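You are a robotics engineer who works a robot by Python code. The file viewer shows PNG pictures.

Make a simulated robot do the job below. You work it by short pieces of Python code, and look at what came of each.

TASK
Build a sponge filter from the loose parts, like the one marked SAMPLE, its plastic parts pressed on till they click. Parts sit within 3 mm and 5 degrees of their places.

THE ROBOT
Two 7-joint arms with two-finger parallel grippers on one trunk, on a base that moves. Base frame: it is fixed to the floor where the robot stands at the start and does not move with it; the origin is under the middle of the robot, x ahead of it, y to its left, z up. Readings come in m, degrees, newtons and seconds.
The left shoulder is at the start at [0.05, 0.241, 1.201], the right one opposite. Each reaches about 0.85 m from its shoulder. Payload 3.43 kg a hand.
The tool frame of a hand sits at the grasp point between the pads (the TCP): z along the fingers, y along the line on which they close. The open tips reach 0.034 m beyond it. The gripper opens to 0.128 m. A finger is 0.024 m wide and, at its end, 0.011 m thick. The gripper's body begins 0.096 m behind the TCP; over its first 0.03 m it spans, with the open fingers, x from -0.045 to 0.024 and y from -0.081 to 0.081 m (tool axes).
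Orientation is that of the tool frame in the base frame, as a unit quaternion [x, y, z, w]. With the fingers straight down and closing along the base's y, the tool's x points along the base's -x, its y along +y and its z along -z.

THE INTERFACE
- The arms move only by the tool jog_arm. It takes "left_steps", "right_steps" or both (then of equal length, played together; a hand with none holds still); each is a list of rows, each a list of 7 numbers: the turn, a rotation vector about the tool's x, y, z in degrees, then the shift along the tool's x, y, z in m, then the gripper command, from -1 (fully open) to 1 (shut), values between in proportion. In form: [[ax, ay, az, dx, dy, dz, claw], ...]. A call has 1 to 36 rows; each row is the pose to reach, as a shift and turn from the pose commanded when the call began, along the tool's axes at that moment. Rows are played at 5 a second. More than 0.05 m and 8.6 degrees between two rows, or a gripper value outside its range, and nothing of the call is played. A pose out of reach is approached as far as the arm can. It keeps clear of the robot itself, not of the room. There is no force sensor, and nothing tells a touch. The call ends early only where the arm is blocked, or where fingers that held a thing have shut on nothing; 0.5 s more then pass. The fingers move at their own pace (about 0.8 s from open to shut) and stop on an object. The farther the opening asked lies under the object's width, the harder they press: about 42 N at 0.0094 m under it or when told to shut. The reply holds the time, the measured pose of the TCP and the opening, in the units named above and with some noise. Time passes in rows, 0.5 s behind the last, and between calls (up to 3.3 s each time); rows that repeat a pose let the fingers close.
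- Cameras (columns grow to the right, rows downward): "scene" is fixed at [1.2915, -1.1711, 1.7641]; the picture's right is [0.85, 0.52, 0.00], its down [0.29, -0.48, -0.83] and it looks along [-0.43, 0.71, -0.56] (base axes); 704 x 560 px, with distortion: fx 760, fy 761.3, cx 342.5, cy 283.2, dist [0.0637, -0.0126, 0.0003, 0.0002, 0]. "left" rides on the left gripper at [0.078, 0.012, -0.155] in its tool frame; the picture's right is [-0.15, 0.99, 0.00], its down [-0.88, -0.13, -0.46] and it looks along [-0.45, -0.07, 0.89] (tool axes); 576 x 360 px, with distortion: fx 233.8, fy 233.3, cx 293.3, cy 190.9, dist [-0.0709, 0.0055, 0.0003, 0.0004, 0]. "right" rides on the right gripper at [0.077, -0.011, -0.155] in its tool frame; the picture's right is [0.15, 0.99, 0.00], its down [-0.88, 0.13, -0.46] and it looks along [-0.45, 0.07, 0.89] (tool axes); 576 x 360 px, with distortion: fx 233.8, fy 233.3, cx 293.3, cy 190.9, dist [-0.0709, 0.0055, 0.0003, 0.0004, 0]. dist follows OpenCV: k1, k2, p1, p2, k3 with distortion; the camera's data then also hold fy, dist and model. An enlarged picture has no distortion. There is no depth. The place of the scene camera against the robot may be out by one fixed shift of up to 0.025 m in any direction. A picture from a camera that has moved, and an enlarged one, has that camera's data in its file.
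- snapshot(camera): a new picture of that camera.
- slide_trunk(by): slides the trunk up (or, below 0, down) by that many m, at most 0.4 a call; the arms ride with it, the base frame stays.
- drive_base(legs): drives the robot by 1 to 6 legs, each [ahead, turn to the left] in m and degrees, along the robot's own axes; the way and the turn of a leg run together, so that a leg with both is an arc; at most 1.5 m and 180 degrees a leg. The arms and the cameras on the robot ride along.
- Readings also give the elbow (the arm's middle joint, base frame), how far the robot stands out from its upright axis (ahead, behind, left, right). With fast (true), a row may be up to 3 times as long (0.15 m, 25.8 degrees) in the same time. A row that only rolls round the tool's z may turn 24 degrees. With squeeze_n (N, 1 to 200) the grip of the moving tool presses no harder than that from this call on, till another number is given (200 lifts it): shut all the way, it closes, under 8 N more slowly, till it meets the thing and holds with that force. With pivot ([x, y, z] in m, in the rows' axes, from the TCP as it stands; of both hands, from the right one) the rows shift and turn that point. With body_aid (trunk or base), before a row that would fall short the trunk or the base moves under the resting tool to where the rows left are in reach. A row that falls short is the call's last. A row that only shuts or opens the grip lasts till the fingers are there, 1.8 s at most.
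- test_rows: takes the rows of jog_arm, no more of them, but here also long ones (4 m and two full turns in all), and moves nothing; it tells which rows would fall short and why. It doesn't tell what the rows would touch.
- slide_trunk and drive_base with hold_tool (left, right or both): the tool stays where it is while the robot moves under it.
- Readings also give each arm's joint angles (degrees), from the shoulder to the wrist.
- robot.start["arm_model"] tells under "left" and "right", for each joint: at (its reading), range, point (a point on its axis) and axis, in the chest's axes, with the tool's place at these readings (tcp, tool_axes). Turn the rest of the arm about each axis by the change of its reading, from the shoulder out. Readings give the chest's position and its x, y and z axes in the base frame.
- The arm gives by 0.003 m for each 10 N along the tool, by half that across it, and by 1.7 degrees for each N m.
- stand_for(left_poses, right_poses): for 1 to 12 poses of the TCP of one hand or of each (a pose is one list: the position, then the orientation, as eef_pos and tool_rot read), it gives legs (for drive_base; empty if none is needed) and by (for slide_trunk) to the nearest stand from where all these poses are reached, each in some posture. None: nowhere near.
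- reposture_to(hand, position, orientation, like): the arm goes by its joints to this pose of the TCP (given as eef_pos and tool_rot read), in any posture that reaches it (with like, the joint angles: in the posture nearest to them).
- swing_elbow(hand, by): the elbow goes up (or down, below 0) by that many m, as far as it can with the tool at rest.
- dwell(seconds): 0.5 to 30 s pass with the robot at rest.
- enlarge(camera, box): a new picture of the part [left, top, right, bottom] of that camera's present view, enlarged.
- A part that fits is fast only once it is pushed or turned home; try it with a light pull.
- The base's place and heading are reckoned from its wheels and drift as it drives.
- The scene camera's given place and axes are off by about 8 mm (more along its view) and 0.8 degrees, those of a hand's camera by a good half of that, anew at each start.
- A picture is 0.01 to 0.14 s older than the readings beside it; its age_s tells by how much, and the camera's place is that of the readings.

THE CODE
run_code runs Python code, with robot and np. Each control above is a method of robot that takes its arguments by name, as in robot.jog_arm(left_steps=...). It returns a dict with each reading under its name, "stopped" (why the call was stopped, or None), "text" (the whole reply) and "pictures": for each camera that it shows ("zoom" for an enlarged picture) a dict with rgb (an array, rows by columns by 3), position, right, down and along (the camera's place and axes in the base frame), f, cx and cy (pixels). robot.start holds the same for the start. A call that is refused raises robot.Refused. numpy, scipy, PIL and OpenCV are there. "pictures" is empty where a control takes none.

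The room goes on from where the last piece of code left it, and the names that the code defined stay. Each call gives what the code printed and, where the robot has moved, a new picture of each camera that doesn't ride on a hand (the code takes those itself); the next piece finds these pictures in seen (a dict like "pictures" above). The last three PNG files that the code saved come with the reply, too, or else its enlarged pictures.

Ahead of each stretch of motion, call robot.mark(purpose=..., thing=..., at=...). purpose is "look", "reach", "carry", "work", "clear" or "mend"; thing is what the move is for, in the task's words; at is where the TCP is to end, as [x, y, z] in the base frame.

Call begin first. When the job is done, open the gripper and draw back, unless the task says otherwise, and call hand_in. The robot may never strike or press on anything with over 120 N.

Request:
begin()

```text
The code runs in /workdir/runs/start0.
time_s: 0.0
left_eef_pos: [0.3726, 0.0146, 1.1881]
left_tool_rot: [0.0, 1.0, 0.0, 0.001]
left_width: 0.1278
left_joint angles: [125.3, 14.8, -90.7, 91.7, 124.5, -96.9, 78.9]
left_elbow: [0.2948, 0.3027, 1.3777]
right_eef_pos: [0.3295, -0.3861, 1.1594]
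right_tool_rot: [0.0, 1.0, 0.001, 0.0]
right_width: 0.1283
right_joint angles: [-5.5, 110.3, 31.0, 112.9, -60.9, 103.5, -147.1]
right_elbow: [0.0764, -0.5306, 1.3193]
trunk travel left (down, up): [-0.372, 0.029]
robot x, y, heading: [0.0006, 0.0013, 0.0]
stands out: [0.417, 0.28, 0.355, 0.599]
chest position: [-0.0002, 0.0008, 1.2007]
chest axes: [[1.0, 0.0, 0.0], [0.0, 1.0, 0.0], [0.0, 0.0, 1.0]]
at 0 s; pictures: scene
```

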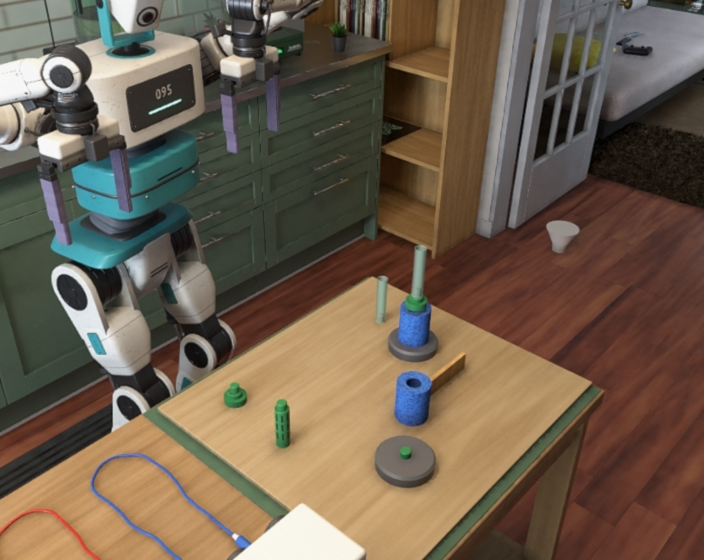

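```python
from PIL import Image
import json
def save(p,name): Image.fromarray(p['rgb']).save(name)
print({k:v for k,v in robot.start.items() if k not in('pictures','text')})
z=robot.enlarge(camera='scene',box=[350,230,490,380]); save(z['pictures']['zoom'],'z1.png'); Z1=z['pictures']['zoom']
print({k:v for k,v in Z1.items() if k!='rgb'}, Z1['rgb'].shape)
z=robot.enlarge(camera='scene',box=[350,360,480,500]); save(z['pictures']['zoom'],'z2.png'); Z2=z['pictures']['zoom']
z=robot.enlarge(camera='scene',box=[205,360,315,460]); save(z['pictures']['zoom'],'z3.png'); Z3=z['pictures']['zoom']
```

```text
{'stopped': None, 'time_s': 0.0, 'left_eef_pos': [0.3726, 0.0146, 1.1881], 'left_tool_rot': [0.0, 1.0, 0.0, 0.001], 'left_width': 0.1278, 'left_joint angles': [125.3, 14.8, -90.7, 91.7, 124.5, -96.9, 78.9], 'left_elbow': [0.2948, 0.3027, 1.3777], 'right_eef_pos': [0.3295, -0.3861, 1.1594], 'right_tool_rot': [0.0, 1.0, 0.001, 0.0], 'right_width': 0.1283, 'right_joint angles': [-5.5, 110.3, 31.0, 112.9, -60.9, 103.5, -147.1], 'right_elbow': [0.0764, -0.5306, 1.3193], 'trunk travel left (down, up)': [-0.372, 0.029], 'robot x, y, heading': [0.0006, 0.0013, 0.0], 'stands out': [0.417, 0.28, 0.355, 0.599], 'chest position': [-0.0002, 0.0008, 1.2007], 'chest axes': [[1.0, 0.0, 0.0], [0.0, 1.0, 0.0], [0.0, 0.0, 1.0]], 'arm_model': {'left': {'at': [125.27, 14.81, -90.74, 91.75, 124.49, -96.89, 78.87], 'range': [[-66.0, 170.0], [-23.0, 147.0], [-147.0, 147.0], [2.0, 144.0], [-164.0, 164.0], [-115.0, 115.0], [-172.0, 172.0]], 'point': [[0.05, 0.1768, 0.0], [0.05, 0.2412, 0.0], [0.1234, 0.2649, 0.0519], [0.299, 0.301, 0.1758], [0.3333, 0.212, 0.1986], [0.3725, 0.0133, 0.2231], [0.3725, 0.0133, 0.1681]], 'axis': [[0.0, -1.0, 0.0], [-0.5775, 0.0, 0.8164], [-0.7893, -0.2556, -0.5583], [0.5748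, 0.0124, -0.8182], [-0.1919, 0.9741, -0.12], [-0.9811, -0.1933, -0.0001], [-0.0001, 0.0, 1.0]], 'slides': [False, False, False, False, False, False, False], 'tcp': [0.3725, 0.0133, -0.0129], 'tool_axes': [[-1.0, -0.0002, -0.0001], [-0.0002, 1.0, 0.0], [0.0001, 0.0, -1.0]]}, 'right': {'at': [-5.47, 110.29, 30.96, 112.85, -60.91, 103.54, -147.11], 'range': [[-66.0, 170.0], [-23.0, 147.0], [-147.0, 147.0], [2.0, 144.0], [-164.0, 164.0], [-115.0, 115.0], [-172.0, 172.0]], 'point': [[0.05, -0.1767, 0.0], [0.05, -0.2411, 0.0], [0.0531, -0.3284, 0.0321], [0.0782, -0.5284, 0.115], [0.1642, -0.4935, 0.1468], [0.3307, -0.3857, 0.1944], [0.3306, -0.3857, 0.1394]], 'axis': [[0.0, -1.0, 0.0], [-0.9955, 0.0, 0.0953], [0.033, -0.938, 0.3451], [-0.4354, 0.2973, 0.8497], [0.8162, 0.5286, 0.2333], [-0.5436, 0.8394, 0.0], [-0.0007, -0.0005, -1.0]], 'slides': [False, False, False, False, False, False, False], 'tcp': [0.3305, -0.3858, -0.0416], 'tool_axes': [[-1.0, -0.0006, 0.0007], [-0.0006, 1.0, -0.0005], [-0.0007, -0.0005, -1.0]]}}}
{'position': array([ 1.2915, -1.1711,  1.7641]), 'right': array([0.8545, 0.5194, 0.    ]), 'down': array([ 0.2903, -0.4776, -0.8293]), 'along': array([-0.4307,  0.7086, -0.5589]), 'f': 2860.3, 'cx': 60.9, 'cy': 199.8, 'age_s': 0.025} (563, 704, 3)
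at 0 s; pictures: z1.png, z2.png, z3.png
```

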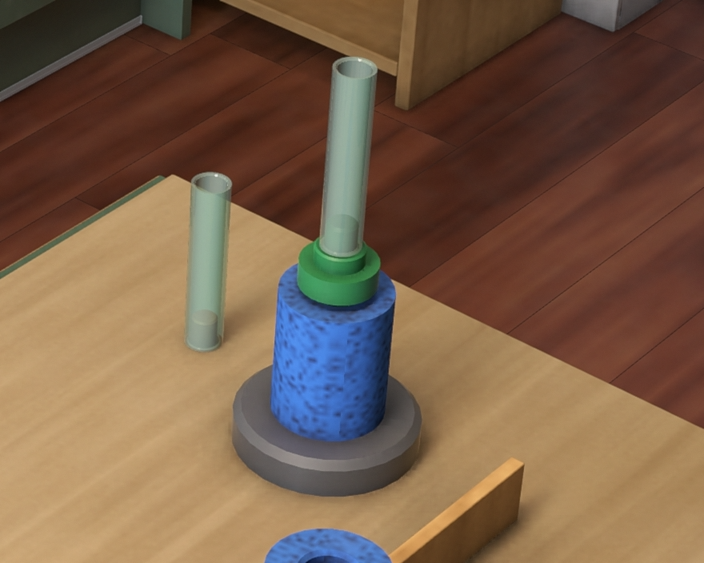

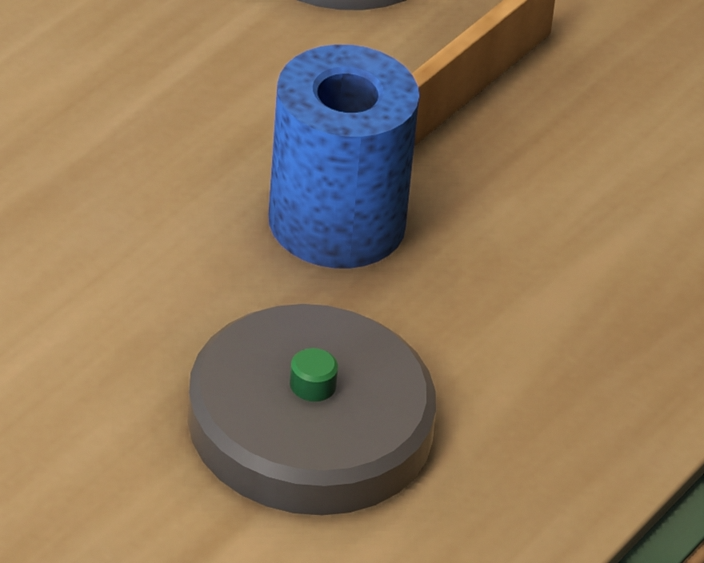

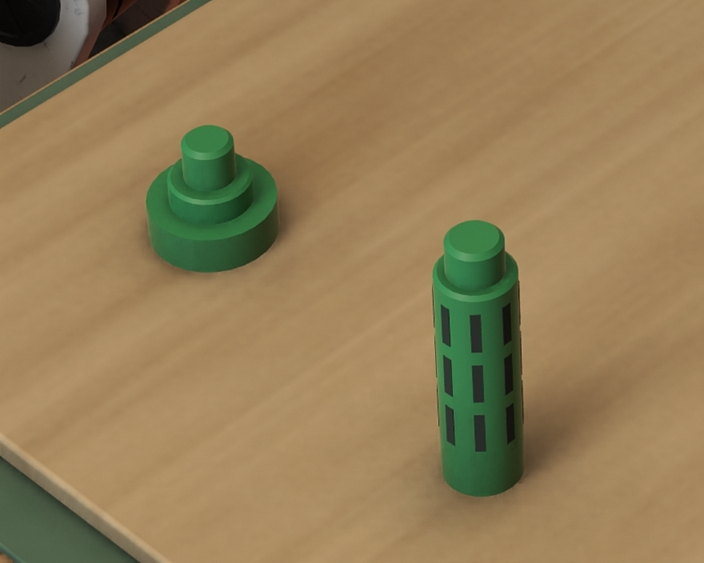

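```python
L0=robot.snapshot(camera='left')['pictures']['left']; save(L0,'l.png')
R0=robot.snapshot(camera='right')['pictures']['right']; save(R0,'r.png')
S0=robot.snapshot(camera='scene')['pictures']['scene']
for p in (L0,R0,S0): print({k:v for k,v in p.items() if k!='rgb'})
```

```text
{'position': array([0.2949, 0.0251, 1.3436]), 'right': array([1.480e-01, 9.889e-01, 8.000e-04]), 'down': array([ 0.8802, -0.1322,  0.4559]), 'along': array([ 0.4509, -0.0668, -0.8901]), 'f': 233.8, 'cx': 293.3, 'cy': 190.9, 'fy': 233.3, 'dist': array([-0.0709,  0.0055,  0.0003,  0.0004,  0.    ]), 'model': 'radial', 'age_s': 0.043}
{'position': array([ 0.254 , -0.3978,  1.3157]), 'right': array([-1.471e-01,  9.891e-01,  6.000e-04]), 'down': array([0.8813, 0.1308, 0.4541]), 'along': array([ 0.4491,  0.0673, -0.8909]), 'f': 233.8, 'cx': 293.3, 'cy': 190.9, 'fy': 233.3, 'dist': array([-0.0709,  0.0055,  0.0003,  0.0004,  0.    ]), 'model': 'radial', 'age_s': 0.022}
{'position': array([ 1.2915, -1.1711,  1.7641]), 'right': array([0.8545, 0.5194, 0.    ]), 'down': array([ 0.2903, -0.4776, -0.8293]), 'along': array([-0.4307,  0.7086, -0.5589]), 'f': 760.0, 'cx': 342.5, 'cy': 283.2, 'fy': 761.3, 'dist': array([ 0.0637, -0.0126,  0.0003,  0.0002,  0.    ]), 'model': 'radial', 'age_s': 0.025}
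at 0 s; pictures: l.png, r.png
```

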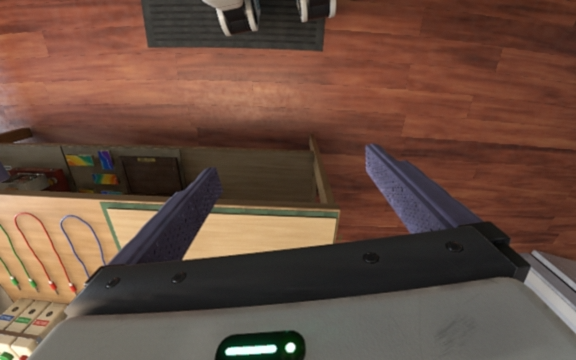

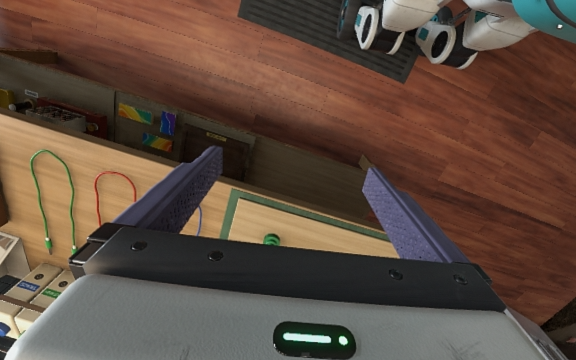

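```python
import cv2
from scipy.spatial.transform import Rotation as Rot
def ray(p,u,v):
    fx=p['f']; fy=p.get('fy',fx)
    if 'dist' in p and p['dist'] is not None:
        K=np.array([[fx,0,p['cx']],[0,fy,p['cy']],[0,0,1.]])
        x,y=cv2.undistortPointsIter(np.array([[[u,v]]],float),K,np.array(p['dist'],float),None,None,(3,100,1e-10))[0,0]
    else: x,y=(u-p['cx'])/fx,(v-p['cy'])/fy
    d=np.array(p['along'])+x*np.array(p['right'])+y*np.array(p['down'])
    return np.array(p['position'],float), d/np.linalg.norm(d)
def proj(p,X):
    X=np.atleast_2d(X)-np.array(p['position'])
    x=X@np.array(p['right']);y=X@np.array(p['down']);z=X@np.array(p['along'])
    x=x/z;y=y/z
    if 'dist' in p and p['dist'] is not None:
        k1,k2,p1,p2,k3=p['dist']; r2=x*x+y*y; k=1+k1*r2+k2*r2**2+k3*r2**3
        x,y=x*k+2*p1*x*y+p2*(r2+2*x*x), y*k+p1*(r2+2*y*y)+2*p2*x*y
    return np.c_[x*p['f']+p['cx'],y*p.get('fy',p['f'])+p['cy']]
def onz(p,u,v,z):
    o,d=ray(p,u,v); return o+d*(z-o[2])/d[2]
def tri(*rays):
    A=np.zeros((3,3));b=np.zeros(3)
    for o,d in rays:
        M=np.eye(3)-np.outer(d,d);A+=M;b+=M@o
    X=np.linalg.solve(A,b)
    return X,[np.linalg.norm(np.cross(X-o,d)) for o,d in rays]
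def zoom(cam,box,name=None):
    p=robot.enlarge(camera=cam,box=box)['pictures']['zoom']
    if name: save(p,name)
    return p
ZR=zoom('right',[215,175,315,255],'a.png')
ZL=zoom('left',[270,185,370,265],'b.png')
ZS=zoom('scene',[130,370,250,466],'c.png')
```

```text
at 0 s; pictures: a.png, b.png, c.png
```

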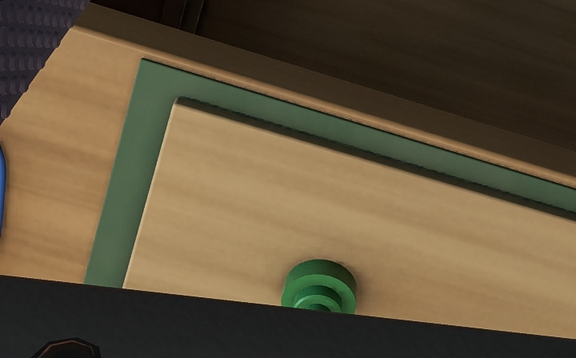

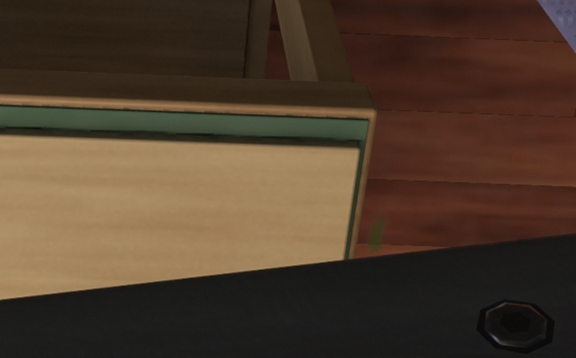

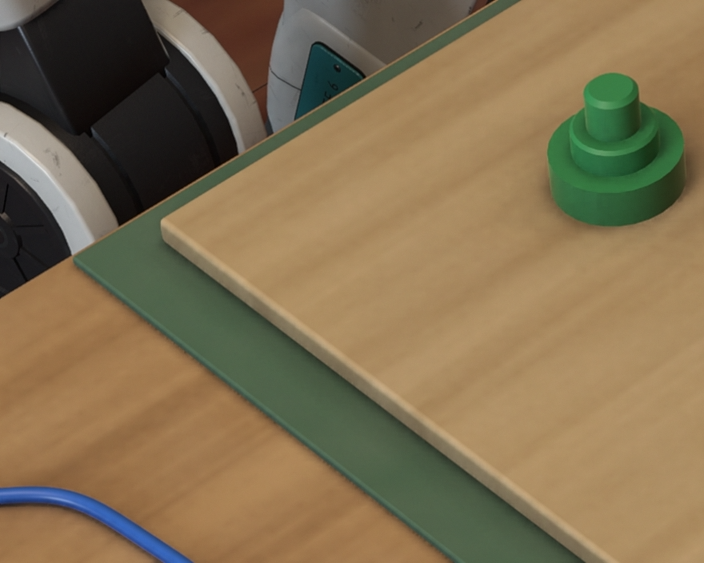

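```python
print(tri(ray(ZR,176,104),ray(ZS,162,219)))
print(tri(ray(ZR,141,60),ray(ZS,74,260)))
print(tri(ray(ZL,359,148),ray(Z1,171,175)))
print(tri(ray(L0,107,209),ray(ZR,176,104)))
for z in (0.80,):
  for n,p,u,v in [('cap',Z3,213,230),('strainer',Z3,483,470),('sponge',Z2,337,220),('base',Z2,312,428),('tube',Z1,204,341),('sample',Z1,326,440)]:
    print(n,onz(p,u,v,z))
ZL2=zoom('left',[85,185,165,235],'a.png')
ZS2=zoom('scene',[20,80,160,260],'b.png')
ZS3=zoom('scene',[190,20,310,170],'c.png')
```

```text
(array([ 0.5179547 , -0.49211287,  0.84956658]), [np.float64(0.013021113138248218), np.float64(0.013021113138248388)])
(array([ 0.50050697, -0.51250932,  0.84016783]), [np.float64(0.012779853344190592), np.float64(0.012779853344190706)])
(array([0.62764075, 0.07291001, 0.84400823]), [np.float64(0.016896989300758895), np.float64(0.01689698930075901)])
(array([ 0.51585039, -0.47837048,  0.86850518]), [np.float64(0.000753662183179754), np.float64(0.0007536621831796863)])
cap [ 0.58093554 -0.38191035  0.8       ]
strainer [ 0.71760231 -0.42388414  0.8       ]
sponge [ 0.87418166 -0.24562954  0.8       ]
base [ 0.92112359 -0.36038096  0.8       ]
tube [ 0.69099547 -0.02832076  0.8       ]
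sample [ 0.78973521 -0.07188242  0.8       ]
at 0 s; pictures: a.png, b.png, c.png
```

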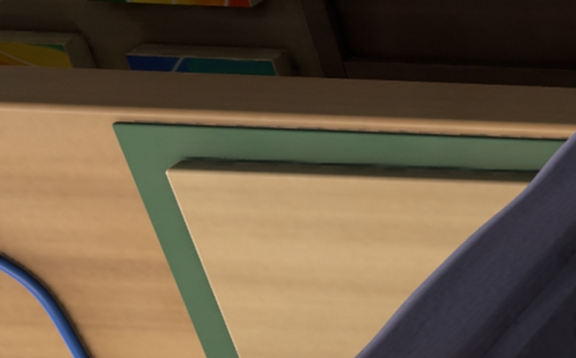

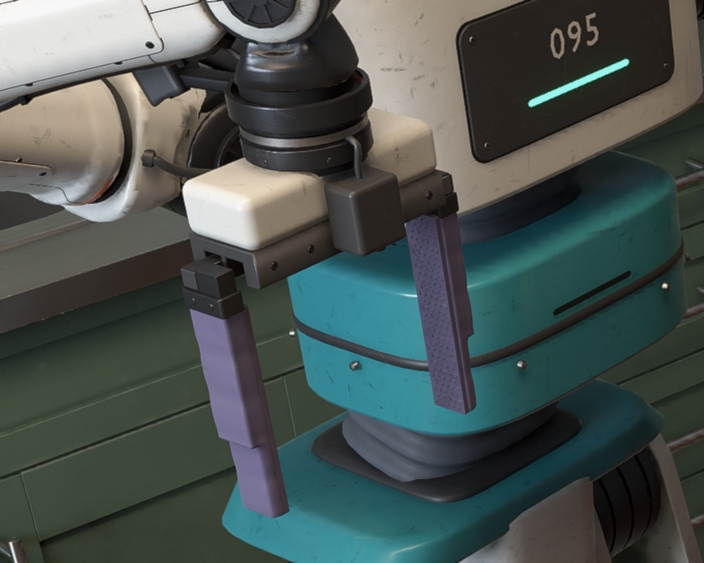

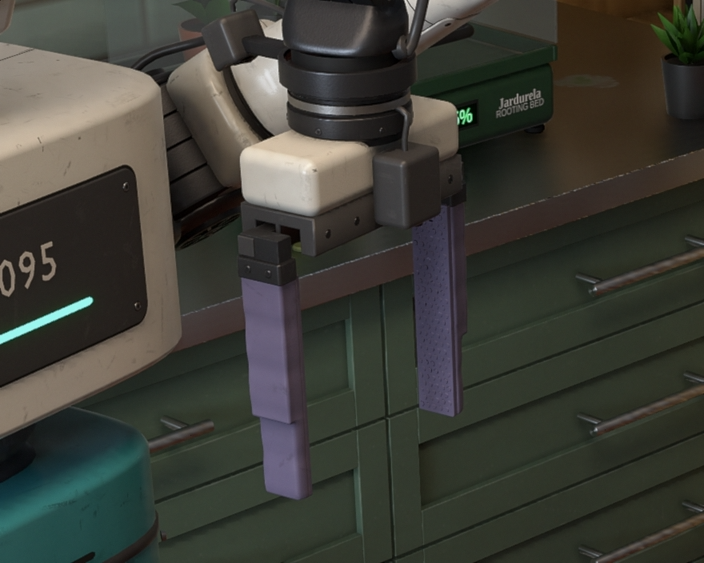

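```python
def mont(ps,name,cols=2):
    ims=[p['rgb'] if isinstance(p,dict) else p for p in ps]
    h=max(i.shape[0] for i in ims);w=max(i.shape[1] for i in ims)
    rows=(len(ims)+cols-1)//cols
    M=np.zeros((h*rows,w*cols,3),np.uint8)
    for k,i in enumerate(ims): M[(k//cols)*h:(k//cols)*h+i.shape[0],(k%cols)*w:(k%cols)*w+i.shape[1]]=i
    Image.fromarray(M).save(name)
FA=zoom('scene',[45,180,145,260],'a.png')
FB=zoom('scene',[205,95,305,175],'b.png')
FC=zoom('right',[185,110,405,247],'c.png')
for p in (FA,FB,FC): print(p['f'],p['cx'],p['cy'],p['along'])
```

```text
5382.6 2091.6 725.7 [-0.4307  0.7086 -0.5589]
5366.1 967.6 1322.5 [-0.4307  0.7086 -0.5589]
596.3 283.5 212.1 [ 0.4491  0.0673 -0.8909]
at 0 s; pictures: a.png, b.png, c.png
```

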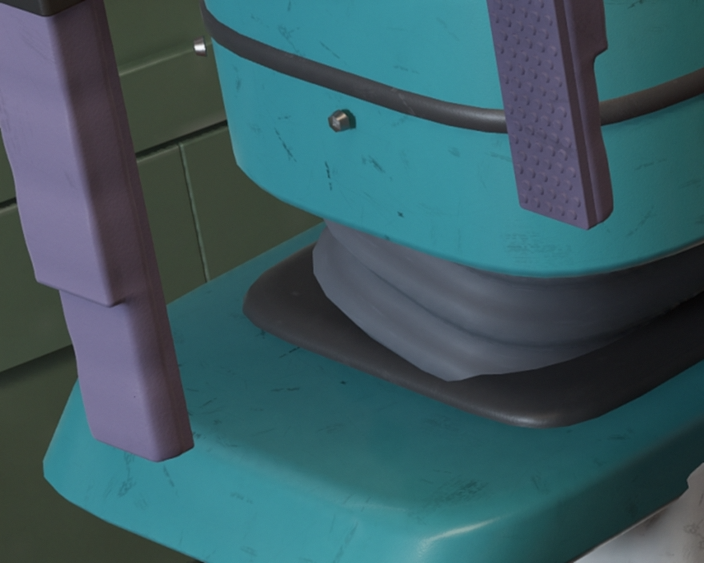

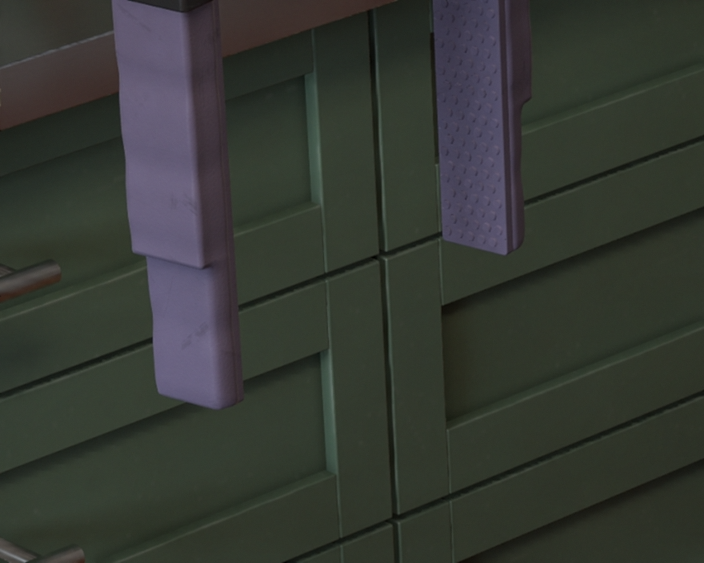

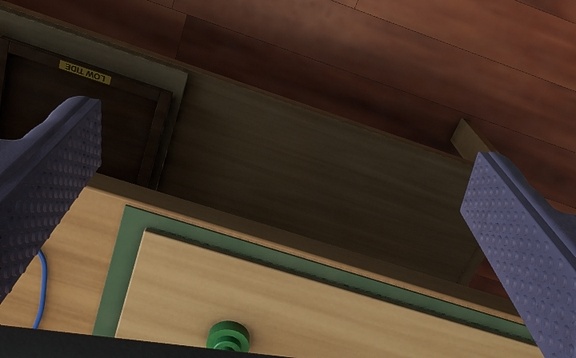

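```python
from scipy.optimize import least_squares
CAL={'scene':np.zeros(6),'left':np.zeros(6),'right':np.zeros(6)}
def cor(p,cam,c=None):
    c=CAL[cam] if c is None else c
    R=np.c_[p['right'],p['down'],p['along']]
    U,_,Vt=np.linalg.svd(R);R=U@Vt
    R2=R@Rot.from_rotvec(c[3:]).as_matrix()
    q=dict(p);q['position']=np.array(p['position'])+R@c[:3];q['right'],q['down'],q['along']=R2.T
    return q
st=robot.start
def tp(h,loc,r=None):
    r=r or st
    return np.array(r[h+'_eef_pos'])+Rot.from_quat(r[h+'_tool_rot']).apply(loc)
known=[('scene',FA,tp('right',[.012,.064,.034]),(520,206)),('scene',FA,tp('right',[-.012,.064,.034]),(588,230)),('scene',FA,tp('right',[-.012,-.064,.034]),(194,447)),
('scene',FB,tp('left',[.012,.064,.034]),(442,238)),('scene',FB,tp('left',[-.012,.064,.034]),(507,255)),('scene',FB,tp('left',[-.012,-.064,.034]),(244,399)),
('right',FC,tp('right',[.012,.064,.034]),(479,152)),('right',FC,tp('right',[-.012,.064,.034]),(460,209)),('right',FC,tp('right',[.012,-.064,.034]),(101,99)),('right',FC,tp('right',[-.012,-.064,.034]),(102,165))]
for cam,p,X,uv in known: print(cam,proj(p,X)[0].round(1),uv)
FD=zoom('left',[185,110,405,247],'c.png')
for l in ([.012,.064,.034],[-.012,.064,.034],[.012,-.064,.034],[-.012,-.064,.034]): print(proj(FD,tp('left',l)))
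```

```text
scene [563.3 105.8] (520, 206)
scene [632.4 128.6] (588, 230)
scene [248.8 344.8] (194, 447)
scene [485.2 131.5] (442, 238)
scene [550.2 146.9] (507, 255)
scene [291.6 292. ] (244, 399)
right [475.8 151.9] (479, 152)
right [456.3 214. ] (460, 209)
right [96.3 97.7] (101, 99)
right [ 95.8 165.1] (102, 165)
[[474.80521287 103.14979254]]
[[475.07776937 170.20772408]]
[[ 95.53908325 157.35772704]]
[[114.8943979  219.00864434]]
at 0 s; pictures: c.png
```

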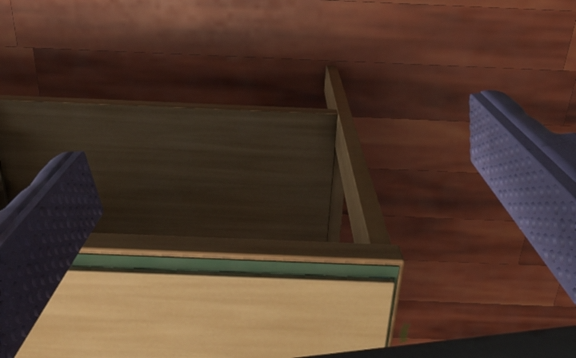

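```python
known+=[('left',FD,tp('left',[.012,.064,.034]),(470,95)),('left',FD,tp('left',[-.012,.064,.034]),(470,160)),('left',FD,tp('left',[.012,-.064,.034]),(85,152)),('left',FD,tp('left',[-.012,-.064,.034]),(103,212))]
# free points: name -> list of (cam,pic,uv)
obs={'c1':[('right',ZR,(176,104)),('scene',ZS,(162,219)),('left',ZL2,(166,170))],
     'm1':[('right',ZR,(141,60)),('scene',ZS,(74,260)),('left',ZL2,(113,124))],
     'c2':[('left',ZL,(359,148)),('scene',Z1,(171,175))]}
def bundle(verbose=True):
    names=list(obs)
    x0=np.r_[CAL['scene'],CAL['left'],CAL['right'],np.concatenate([tri(*[ray(cor(p,c),*uv) for c,p,uv in obs[n]])[0] for n in names])]
    def res(x):
        C={'scene':x[:6],'left':x[6:12],'right':x[12:18]}
        r=[x[:3]/.016,x[3:6]/np.radians(.6),x[6:9]/.003,x[9:12]/np.radians(.35),x[12:15]/.003,x[15:18]/np.radians(.35)]
        def one(c,p,X,uv,s):
            q=cor(p,c,C[c]);d=np.linalg.norm(X-q['position'])
            return (proj(q,X)[0]-uv)/p['f']*d/s
        for c,p,X,uv in known: r.append(one(c,p,X,uv,.0008))
        for i,n in enumerate(names):
            for c,p,uv in obs[n]: r.append(one(c,p,x[18+3*i:21+3*i],uv,.001))
        return np.concatenate(r)
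    s=least_squares(res,x0,x_scale=.001)
    x=s.x
    CAL['scene'],CAL['left'],CAL['right']=x[:6].copy(),x[6:12].copy(),x[12:18].copy()
    cov=np.linalg.inv(s.jac.T@s.jac);sd=np.sqrt(np.diag(cov))
    if verbose:
        for c in CAL: print(c,(CAL[c][:3]*1000).round(1),np.degrees(CAL[c][3:]).round(2))
        for i,n in enumerate(names): print(n,x[18+3*i:21+3*i].round(4),sd[18+3*i:21+3*i].round(4))
        print(s.fun.round(1))
bundle()
```

```text
scene [  9.3 -19.  -12.5] [ 0.44  0.32 -0.69]
left [3.9 2.7 3. ] [ 0.12 -0.33  0.2 ]
right [-1.1  0.4 -1.3] [-0.02 -0.13  0.24]
c1 [ 0.5173 -0.4815  0.8657] [0.0016 0.0013 0.002 ]
m1 [ 0.4998 -0.5013  0.856 ] [0.0016 0.0013 0.0021]
c2 [0.6279 0.0818 0.8675] [0.0016 0.0016 0.002 ]
[ 0.6 -1.2 -0.8  0.7  0.5 -1.2  1.3  0.9  1.   0.4 -0.9  0.6 -0.4  0.1
 -0.4 -0.1 -0.4  0.7 -1.4  0.1 -1.3  0.1  1.4 -0.5  0.1  0.2 -0.2 -0.
  0.9  0.1 -0.  -0.8 -0.1  1.4  0.4 -0.4 -0.3 -0.  -0.4 -0.6  0.   1.
 -0.  -0.6  1.1  0.7 -0.1  0.2 -0.  -0.1  0.1 -0.2  0.1 -0.3  0.4  0.1
 -0.2  0.  -0.2 -0.2  0.3 -0.2]
at 0 s; pictures: none, as the robot has not moved
```

```python
Pcap=zoom('scene',[210,375,260,415],'a.png')
Pstr=zoom('scene',[247,394,317,450],'b.png')
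Pbase=zoom('scene',[368,430,443,490],'c.png')
```

```text
at 0 s; pictures: a.png, b.png, c.png
```

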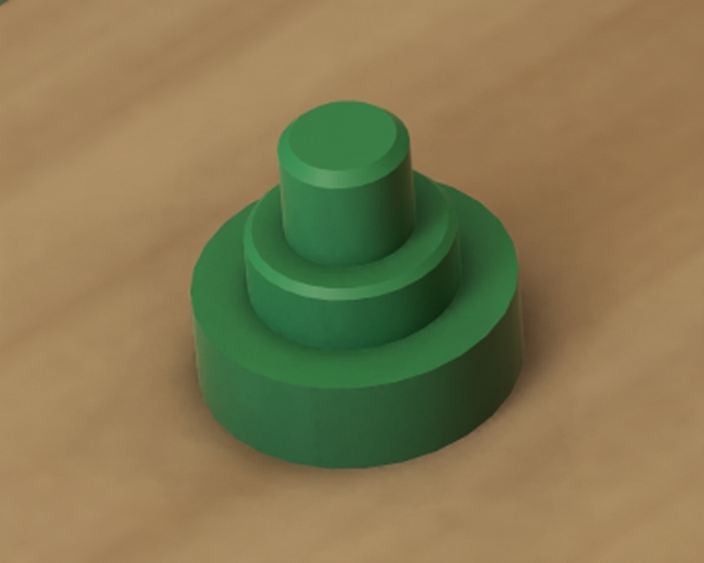

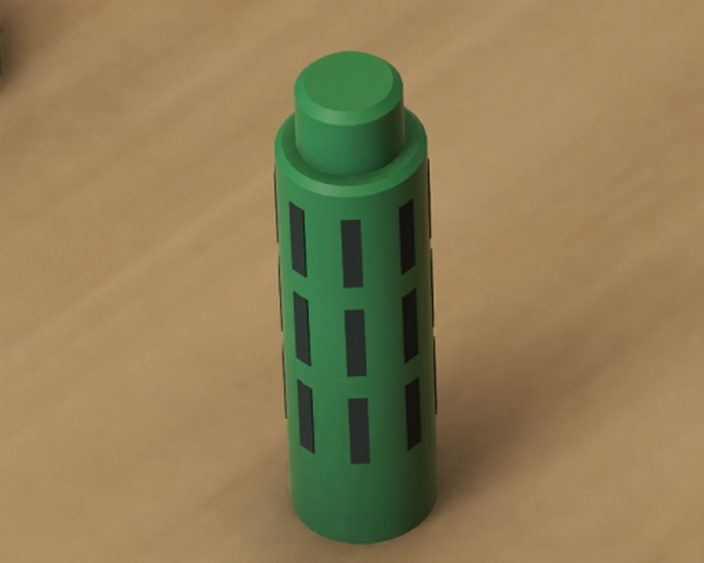

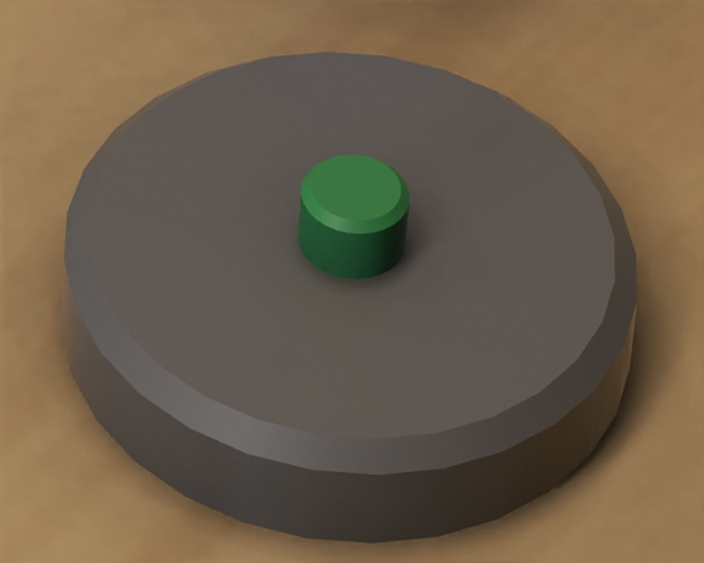

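```python
Pspo=zoom('scene',[375,368,450,428],'a.png')
Ptub=zoom('scene',[347,272,417,328],'b.png')
Psam=zoom('scene',[363,285,463,365],'c.png')
Psam2=zoom('scene',[368,238,468,318])
```

```text
at 0 s; pictures: a.png, b.png, c.png
```

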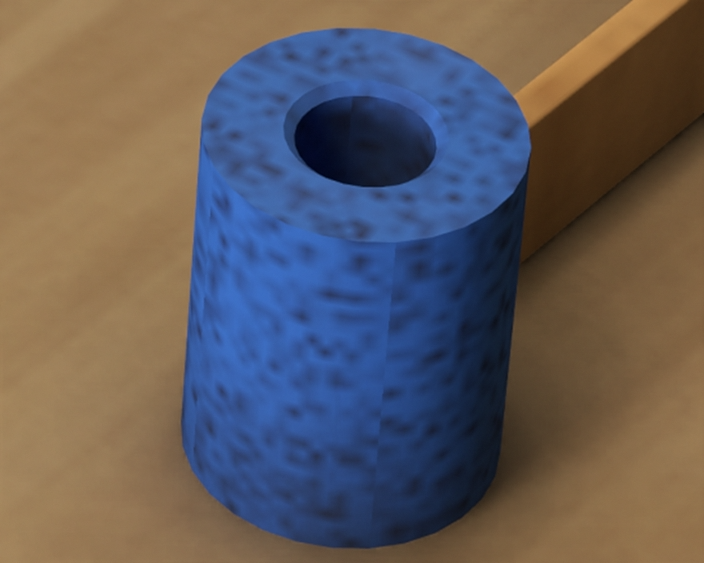

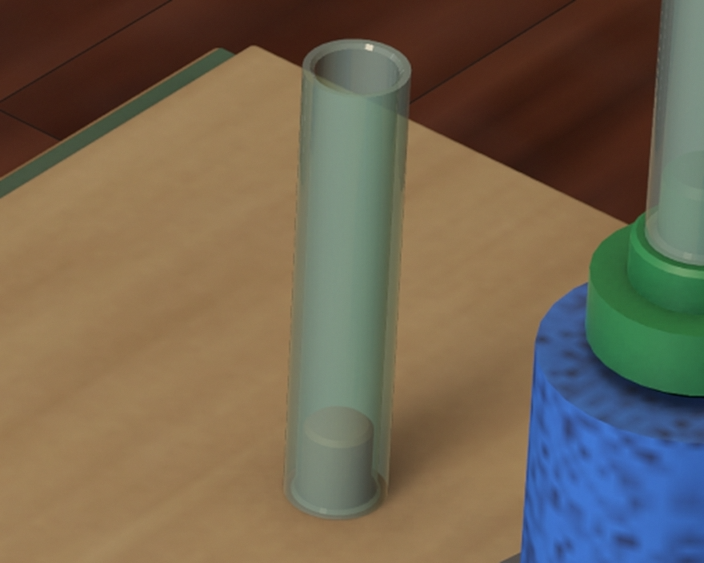

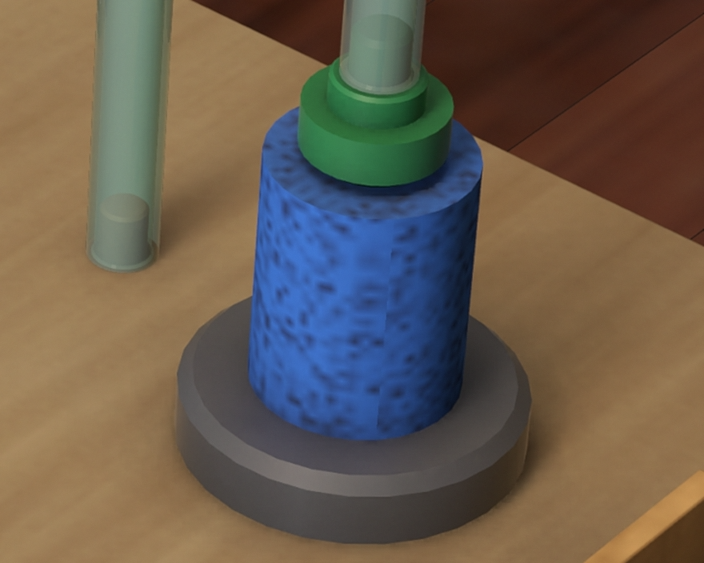

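```python
ZT=0.866
def fitrev(circles,xy0=None,verbose=True):
    # circles: list of (name,pic(corrected),pts,r or None or key,z or None)
    keys=[];x0=[]
    c=circles[0]; c0=np.mean([onz(c[1],*uv,c[4] if isinstance(c[4],float) else ZT) for uv in c[2]],0)
    def par(k,v):
        if k not in keys: keys.append(k);x0.append(v)
    par('x',c0[0]);par('y',c0[1])
    for n,p,pts,r,z in circles:
        if not isinstance(r,float): par(r or 'r_'+n,0.015)
        if not isinstance(z,float): par(z or 'z_'+n,ZT+.03)
    def res(x):
        d=dict(zip(keys,x));out=[]
        for n,p,pts,r,z in circles:
            r=r if isinstance(r,float) else d[r or 'r_'+n]; z=z if isinstance(z,float) else d[z or 'z_'+n]
            for uv in pts:
                X=onz(p,*uv,z); out.append(np.hypot(X[0]-d['x'],X[1]-d['y'])-r)
        return np.array(out)
    # init z
    for n,p,pts,r,z in circles:
        if not isinstance(z,float):
            o,dd=ray(p,*np.mean(pts,0)); t=((c0-o)[:2]@dd[:2])/(dd[:2]@dd[:2]); x0[keys.index(z or 'z_'+n)]=(o+t*dd)[2]
    s=least_squares(res,x0,x_scale=.001)
    d=dict(zip(keys,s.x))
    if verbose: print({k:round(float(v-(ZT if k[0]=='z' else 0)),4) for k,v in d.items()},'rms mm',round(1000*np.sqrt(np.mean(s.fun**2)),2))
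    return d
def parts():
  global Dcap,Dstr,Dbase,Dspo,Dtub,Dsam
  p=cor(Pcap,'scene')
  Dcap=fitrev([('bot',p,[(198,385),(230,432),(280,458),(345,468),(420,456),(485,420),(521,365)],'R',ZT),('t1',p,[(191,290),(225,355),(280,383),(335,388),(420,372),(490,328),(518,265),(490,207),(220,228)],'R',None),
   ('t2',p,[(244,243),(270,283),(335,300),(410,282),(457,225)],None,None),('t3',p,[(278,152),(300,182),(335,188),(385,176),(410,140)],None,None),('top',p,[(289,140),(342,101),(397,131),(340,170)],None,None)])
  p=cor(Pstr,'scene')
  Dstr=fitrev([('bot',p,[(291,500),(315,531),(360,544),(410,530),(437,492)],'R',ZT),('sh',p,[(275,150),(300,187),(345,198),(400,183),(427,143)],'R',None),('t3',p,[(294,92),(315,119),(347,125),(385,114),(403,87)],None,None),('top',p,[(304,83),(348,51),(393,79),(348,111)],None,None)])
  p=cor(Pbase,'scene')
  Dbase=fitrev([('bot',p,[(72,372),(125,456),(240,522),(372,543),(500,517),(592,455),(629,370)],'R',ZT),('t1',p,[(65,255),(92,350),(190,436),(310,470),(378,474),(505,448),(597,385),(636,295)],'R',None),('top',p,[(86,235),(135,345),(255,421),(372,438),(490,413),(580,352),(615,260),(330,52)],None,None),('pb',p,[(298,238),(320,269),(352,278),(390,267),(406,243)],'rp','z_top'),('pt',p,[(300,193),(322,225),(354,233),(390,224),(409,198)],'rp',None),('ptop',p,[(310,186),(355,155),(401,189),(355,220)],None,None)])
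  p=cor(Pspo,'scene')
  Dspo=fitrev([('bot',p,[(181,440),(210,494),(270,535),(345,548),(425,535),(478,497),(498,460)],'R',ZT),('top',p,[(201,130),(230,185),(300,229),(385,242),(470,225),(520,182),(530,145),(490,71),(350,28),(250,53)],'R',None),('hole',p,[(284,130),(360,81),(446,135),(367,187)],None,'z_top'),('hole2',p,[(295,140),(315,108),(360,96),(410,108),(436,143)],None,None)])
  p=cor(Ptub,'scene')
  Dtub=fitrev([('bot',p,[(283,488),(300,511),(335,520),(370,512),(388,490)],'R',ZT),('top',p,[(302,66),(320,46),(357,39),(395,49),(411,70),(392,91),(356,96),(318,87)],'R',None),('hole',p,[(315,70),(357,49),(399,72)],None,None),('peg',p,[(307,425),(340,407),(373,428),(340,447)],None,None)])
  p=cor(Psam,'scene');p2=cor(Z1,'scene')
  Dsam=fitrev([('bot',p,[(177,440),(215,500),(285,535),(355,544),(440,528),(500,490),(527,445)],'R',ZT),('t1',p,[(177,385),(215,455),(290,489),(365,497),(445,480),(505,445),(531,395)],'R',None),('sb',p,[(248,378),(280,420),(355,440),(430,421),(463,385)],'rs',None),('st',p,[(261,155),(290,197),(370,220),(450,202),(482,160)],'rs',None),('cb',p,[(298,140),(320,172),(375,186),(430,172),(451,143)],'rc',None),('ct',p,[(300,100),(322,130),(375,143),(432,131),(454,103)],'rc',None),('c2',p,[(328,78),(345,98),(376,104),(410,98),(426,80)],None,None),('tt',p2,[(332,67),(355,57),(377,69),(354,80)],None,None)])
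parts()
```

```text
{'x': 0.6214, 'y': -0.3959, 'R': 0.0203, 'z_t1': 0.0133, 'r_t2': 0.0132, 'z_t2': 0.0214, 'r_t3': 0.0081, 'z_t3': 0.0351, 'r_top': 0.0066, 'z_top': 0.0366} rms mm 0.15
{'x': 0.7522, 'y': -0.4357, 'R': 0.0121, 'z_sh': 0.0767, 'r_t3': 0.0086, 'z_t3': 0.089, 'r_top': 0.007, 'z_top': 0.0904} rms mm 0.08
{'x': 0.9448, 'y': -0.3705, 'R': 0.049, 'z_t1': 0.0162, 'r_top': 0.0446, 'z_top': 0.0204, 'rp': 0.0091, 'z_pt': 0.0311, 'r_ptop': 0.0076, 'z_ptop': 0.0326} rms mm 0.36
{'x': 0.9016, 'y': -0.2622, 'R': 0.0293, 'z_top': 0.0738, 'r_hole': 0.0145, 'r_hole2': 0.0126, 'z_hole2': 0.0717} rms mm 0.23
{'x': 0.723, 'y': -0.0506, 'R': 0.0105, 'z_top': 0.1023, 'r_hole': 0.0082, 'z_hole': 0.1013, 'r_peg': 0.0068, 'z_peg': 0.0156} rms mm 0.19
{'x': 0.8166, 'y': -0.0909, 'R': 0.0483, 'z_t1': 0.016, 'rs': 0.0296, 'z_sb': 0.0206, 'z_st': 0.094, 'rc': 0.0205, 'z_cb': 0.0985, 'z_ct': 0.1121, 'r_c2': 0.013, 'z_c2': 0.1193, 'r_tt': 0.0107, 'z_tt': 0.2227} rms mm 0.77
at 0 s; pictures: none, as the robot has not moved
```

```python
def Q(yaw=0,tilt=0):
    # fingers down; tilt>0 points them ahead (along heading yaw)
    return Rot.from_euler('z',yaw,degrees=True)*Rot.from_euler('y',-tilt,degrees=True)*Rot.from_quat([0,1,0,0])
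def P(x,y,z,yaw=0,tilt=0): return [x,y,z]+list(Q(yaw,tilt).as_quat())
for t in (0,20,30,45):
    rp=[P(.752,-.436,.93,0,t),P(.945,-.37,.93,0,t),P(.945,-.37,1.1,0,t),P(.902,-.262,.92,0,t),P(.621,-.396,.9,0,t),P(.723,-.05,.95,0,t)]
    r=robot.stand_for(right_poses=rp); print(t,r['text'])
l=cor(L0,'left');s=cor(S0,'scene');r_=cor(R0,'right')
for z in (0,.1): print('wheel',onz(l,237,35,z),onz(l,318,20,z))
print('leg foot',onz(l,311,137,0),'table corner',onz(l,340,209,.855))
print('far corners',onz(s,592,382,ZT),onz(s,604,391,.855),'white box',onz(s,303,504,.95),onz(s,365,549,.95))
a=zoom('left',[0,90,360,260],'a.png');b=zoom('scene',[0,220,300,460],'b.png');c=zoom('scene',[380,330,704,560],'c.png')
```

```text
0 legs: [[0.3, 0.0], [0.0, 30.0]]
by: 0.0
20 legs: [[0.3, 0.0], [0.0, 15.0]]
by: 0.0
30 legs: [[0.3, 0.0]]
by: 0.0
45 legs: [[0.3, 0.0]]
by: 0.0
wheel [ 0.07430805 -0.22252652  0.        ] [0.07416574 0.18021835 0.        ]
wheel [ 0.0910614 -0.2038342  0.1      ] [0.0909297  0.16890419 0.1       ]
leg foot [0.64326586 0.07473217 0.        ] table corner [0.61066696 0.09391754 0.855     ]
far corners [ 1.14203684 -0.00735196  0.866     ] [ 1.16566081 -0.00656087  0.855     ] white box [ 0.89168823 -0.5820646   0.95      ] [ 1.00061726 -0.59976062  0.95      ]
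at 0 s; pictures: scene, a.png, b.png, c.png
```

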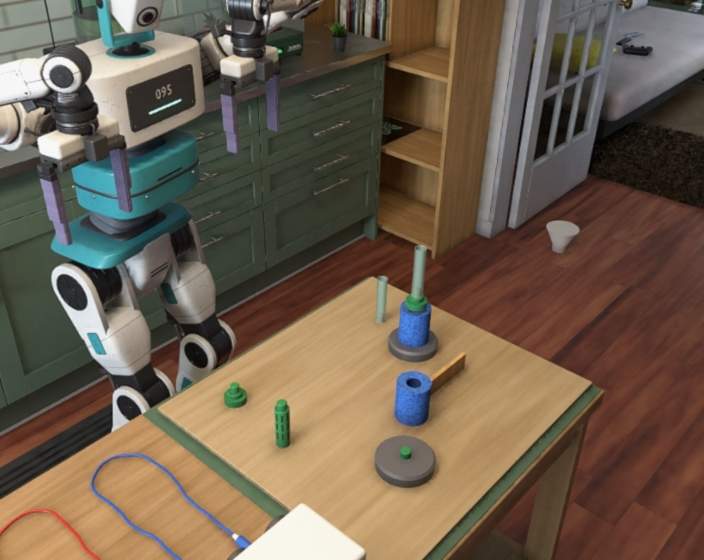

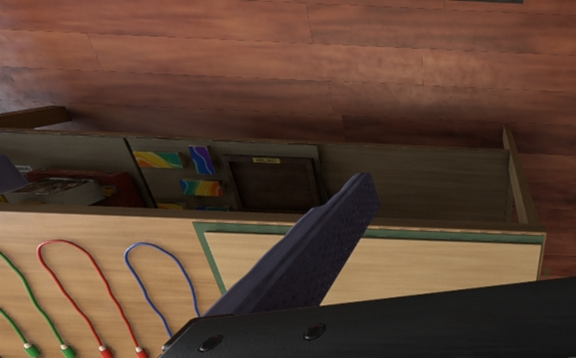

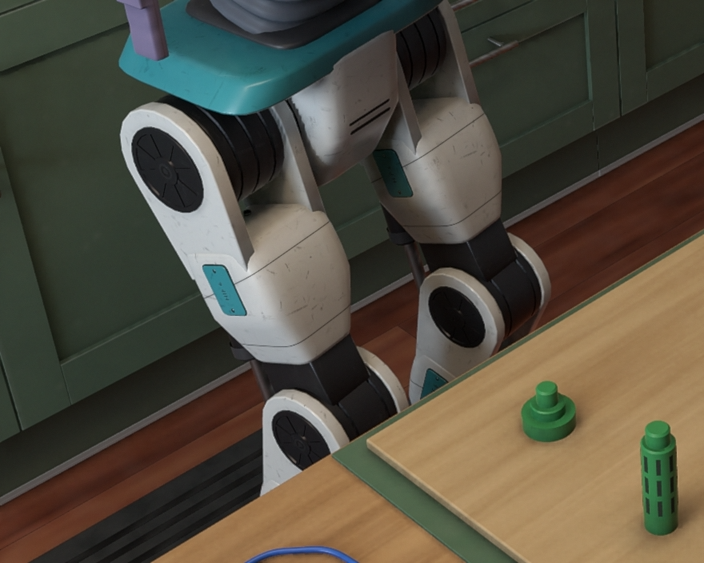

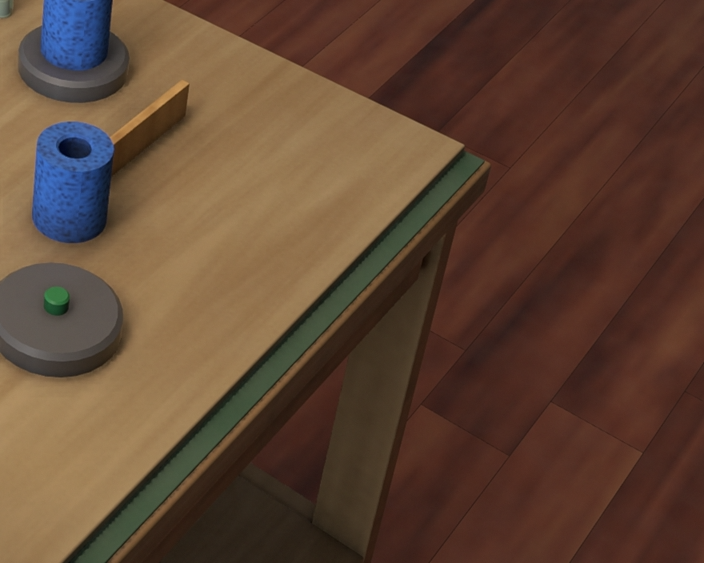

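```python
kb=b
ka=zoom('right',[330,0,576,150],'a.png')
kl=zoom('left',[190,0,350,100],'b.png')
AM=st['arm_model']
def fk(h,q,chest=None):
    m=AM[h];R=np.eye(3);t=np.zeros(3);pts=[]
    for i in range(7):
        a=np.array(m['axis'][i]);a/=np.linalg.norm(a);p=np.array(m['point'][i])
        pts.append(R@p+t)
        Ri=Rot.from_rotvec(a*np.radians(q[i]-m['at'][i])).as_matrix()
        t=R@(p-Ri@p)+t;R=R@Ri
    T=np.array(m['tool_axes']).T
    return R@np.array(m['tcp'])+t,R@T,np.array(pts)
for h in AM:
    p=np.array(AM[h]['point']);print(np.linalg.norm(p[3]-p[1]),np.linalg.norm(p[5]-p[3]))
    for e in (2,20,30,45,60):
        q=list(AM[h]['at']);q[3]=e;pp=fk(h,q)[2];print(e,np.linalg.norm(pp[5]-pp[1]).round(3),end='; ')
    print()
```

```text
0.31061661256281836 0.30068393705018565
2 0.611; 20 0.608; 30 0.6; 45 0.579; 60 0.548; 
0.3107435115975875 0.30070567004963505
2 0.611; 20 0.608; 30 0.6; 45 0.579; 60 0.548;
at 0 s; pictures: a.png, b.png
```

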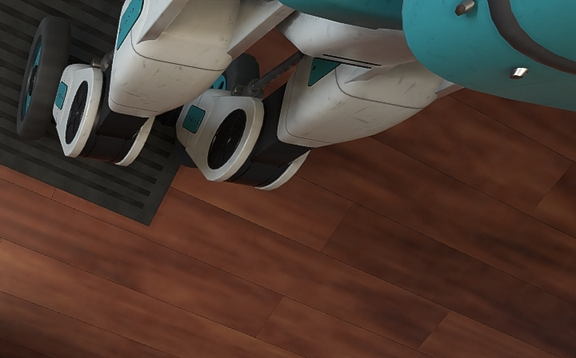

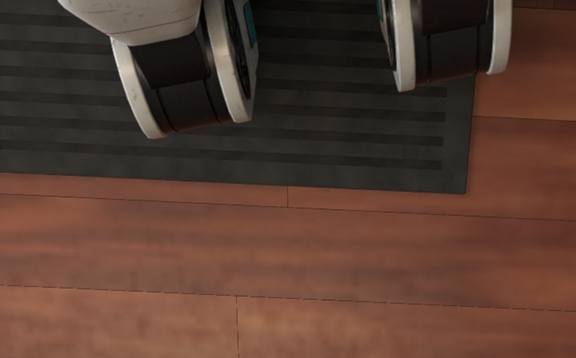

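```python
print('knee',tri(ray(cor(ka,'right'),72,157),ray(cor(kl,'left'),155,138)), tri(ray(cor(ka,'right'),77,112),ray(cor(kb,'scene'),297,440)))
print('hip plate corner',onz(cor(kb,'scene'),255,112,.85),onz(cor(kb,'scene'),255,112,.9))
for i in range(4):
    r=robot.snapshot(camera='right');print(list(r.keys()) if i==0 else '',r['pictures']['right']['position'],r['pictures']['right']['along'],r.get('right_eef_pos'))
def rows_from(p0,R0,poses):
    out=[]
    for p,R,g in poses:
        out.append(list(np.degrees((R0.inv()*R).as_rotvec()))+list(R0.inv().apply(np.array(p)-p0))+[g])
    return [[float(v) for v in r] for r in out]
def trial(s,th,yaws):
    t=np.radians(th);o=np.array([s/t*np.sin(t),s/t*(1-np.cos(t)),0]);B=Rot.from_euler('z',th,degrees=True)
    ys,yb,ysp,yc,yt=yaws
    W=[(.752,-.436,1.02,ys),(.752,-.436,.94,ys),(.752,-.436,1.0,ys),(.945,-.37,1.0,yb),(.945,-.37,.94,yb),(.945,-.37,1.04,yb),(.902,-.262,1.03,ysp),(.902,-.262,.92,ysp),(.902,-.262,1.06,ysp),(.945,-.37,1.06,yb),(.945,-.37,.94,yb),(.945,-.37,1.04,yb),(.621,-.396,1.0,yc),(.621,-.396,.9,yc),(.621,-.396,1.0,yc),(.945,-.37,1.05,yb),(.723,-.2,1.05,yt),(.723,-.05,1.04,yt),(.723,-.05,.94,yt),(.723,-.05,1.0,yt),(.75,-.25,1.1,yt),(.945,-.37,1.12,yb),(.945,-.37,1.05,yb),(.945,-.37,1.16,yb)]
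    rows=rows_from(np.array(st['right_eef_pos']),Rot.from_quat(st['right_tool_rot']),[(B.inv().apply(np.array(w[:3])-o),B.inv()*Q(w[3]),0) for w in W])
    print(s,th,yaws,robot.test_rows(right_steps=rows)['text'])
trial(.33,20,(0,0,0,0,0))
trial(.33,20,(20,20,20,20,20))
trial(.33,20,(0,0,0,0,60))
```

```text
knee (array([ 0.14196816, -0.17169201,  0.42423609]), [np.float64(0.001439459724303075), np.float64(0.0014394597243030975)]) (array([ 0.07380961, -0.1840819 ,  0.41579198]), [np.float64(0.00571280476180986), np.float64(0.005712804761809945)])
hip plate corner [ 0.09401629 -0.18332305  0.85      ] [ 0.15834868 -0.23577497  0.9       ]
['stopped', 'text', 'taken', 'pictures'] [ 0.254  -0.3978  1.3157] [ 0.4491  0.0673 -0.8909] None
 [ 0.254  -0.3978  1.3157] [ 0.4491  0.0673 -0.8909] None
 [ 0.254  -0.3978  1.3157] [ 0.4491  0.0673 -0.8909] None
 [ 0.254  -0.3978  1.3157] [ 0.4491  0.0673 -0.8909] None
0.33 20 (0, 0, 0, 0, 0) right hand would fall short: row 22, 24 (row 22: joint 7 at its end (1 is at the shoulder); short by 0.006 m and 0.0 degrees; another posture of the arm reaches the last pose; with body_aid the robot looks for a place from which the rows are in reach)
0.33 20 (20, 20, 20, 20, 20) right hand would fall short: row 1, 2, 3, 4, 5, 6, 7, 10, 11, 12, 13, 14, 15, 16, 17, 22, 23, 24 (row 1: joint 7 at its end (1 is at the shoulder); short by 0.103 m and 0.0 degrees; another posture of the arm reaches the last pose; with body_aid the robot looks for a place from which the rows are in reach)
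0.33 20 (0, 0, 0, 0, 60) right hand would fall short: row 17, 21, 22, 24 (row 17: joint 7 at its end (1 is at the shoulder); short by 0.197 m and 43.0 degrees; another posture of the arm reaches the last pose; with body_aid the robot looks for a place from which the rows are in reach)
at 0 s; pictures: scene
```

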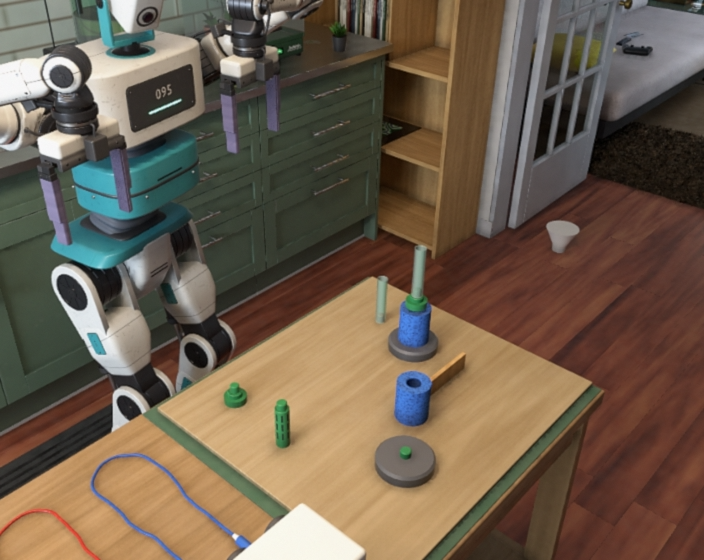

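```python
trial(.33,20,(-25,-25,-25,-25,-25))
trial(.32,20,(-25,-25,-25,-25,-25))
trial(.31,20,(-25,-25,-25,-25,-25))
trial(.30,20,(-25,-25,-25,-25,-25))
trial(.30,25,(-25,-25,-25,-25,-25))
trial(.31,20,(-35,-35,-35,-35,-25))
# waist extents
a=zoom('scene',[30,120,230,280],'a.png')
s=cor(a,'scene')
im=a['rgb'].copy()
for z in (.85,.9,.95,1.0):
    for x in (.1,.15):
        uv=proj(s,[[x,-.2,z],[x,0,z],[x,.2,z]]).round().astype(int)
        cv2.polylines(im,[uv],False,(255,0,0) if x==.1 else (255,255,0),1)
        cv2.circle(im,tuple(int(v) for v in uv[1]),3,(255,0,0) if x==.1 else (255,255,0),-1)
Image.fromarray(im).save('a.png')
```

```text
0.33 20 (-25, -25, -25, -25, -25) every row is in reach
0.32 20 (-25, -25, -25, -25, -25) every row is in reach
0.31 20 (-25, -25, -25, -25, -25) every row is in reach
0.3 20 (-25, -25, -25, -25, -25) every row is in reach
0.3 25 (-25, -25, -25, -25, -25) every row is in reach
0.31 20 (-35, -35, -35, -35, -25) every row is in reach
at 0 s; pictures: scene, a.png
```

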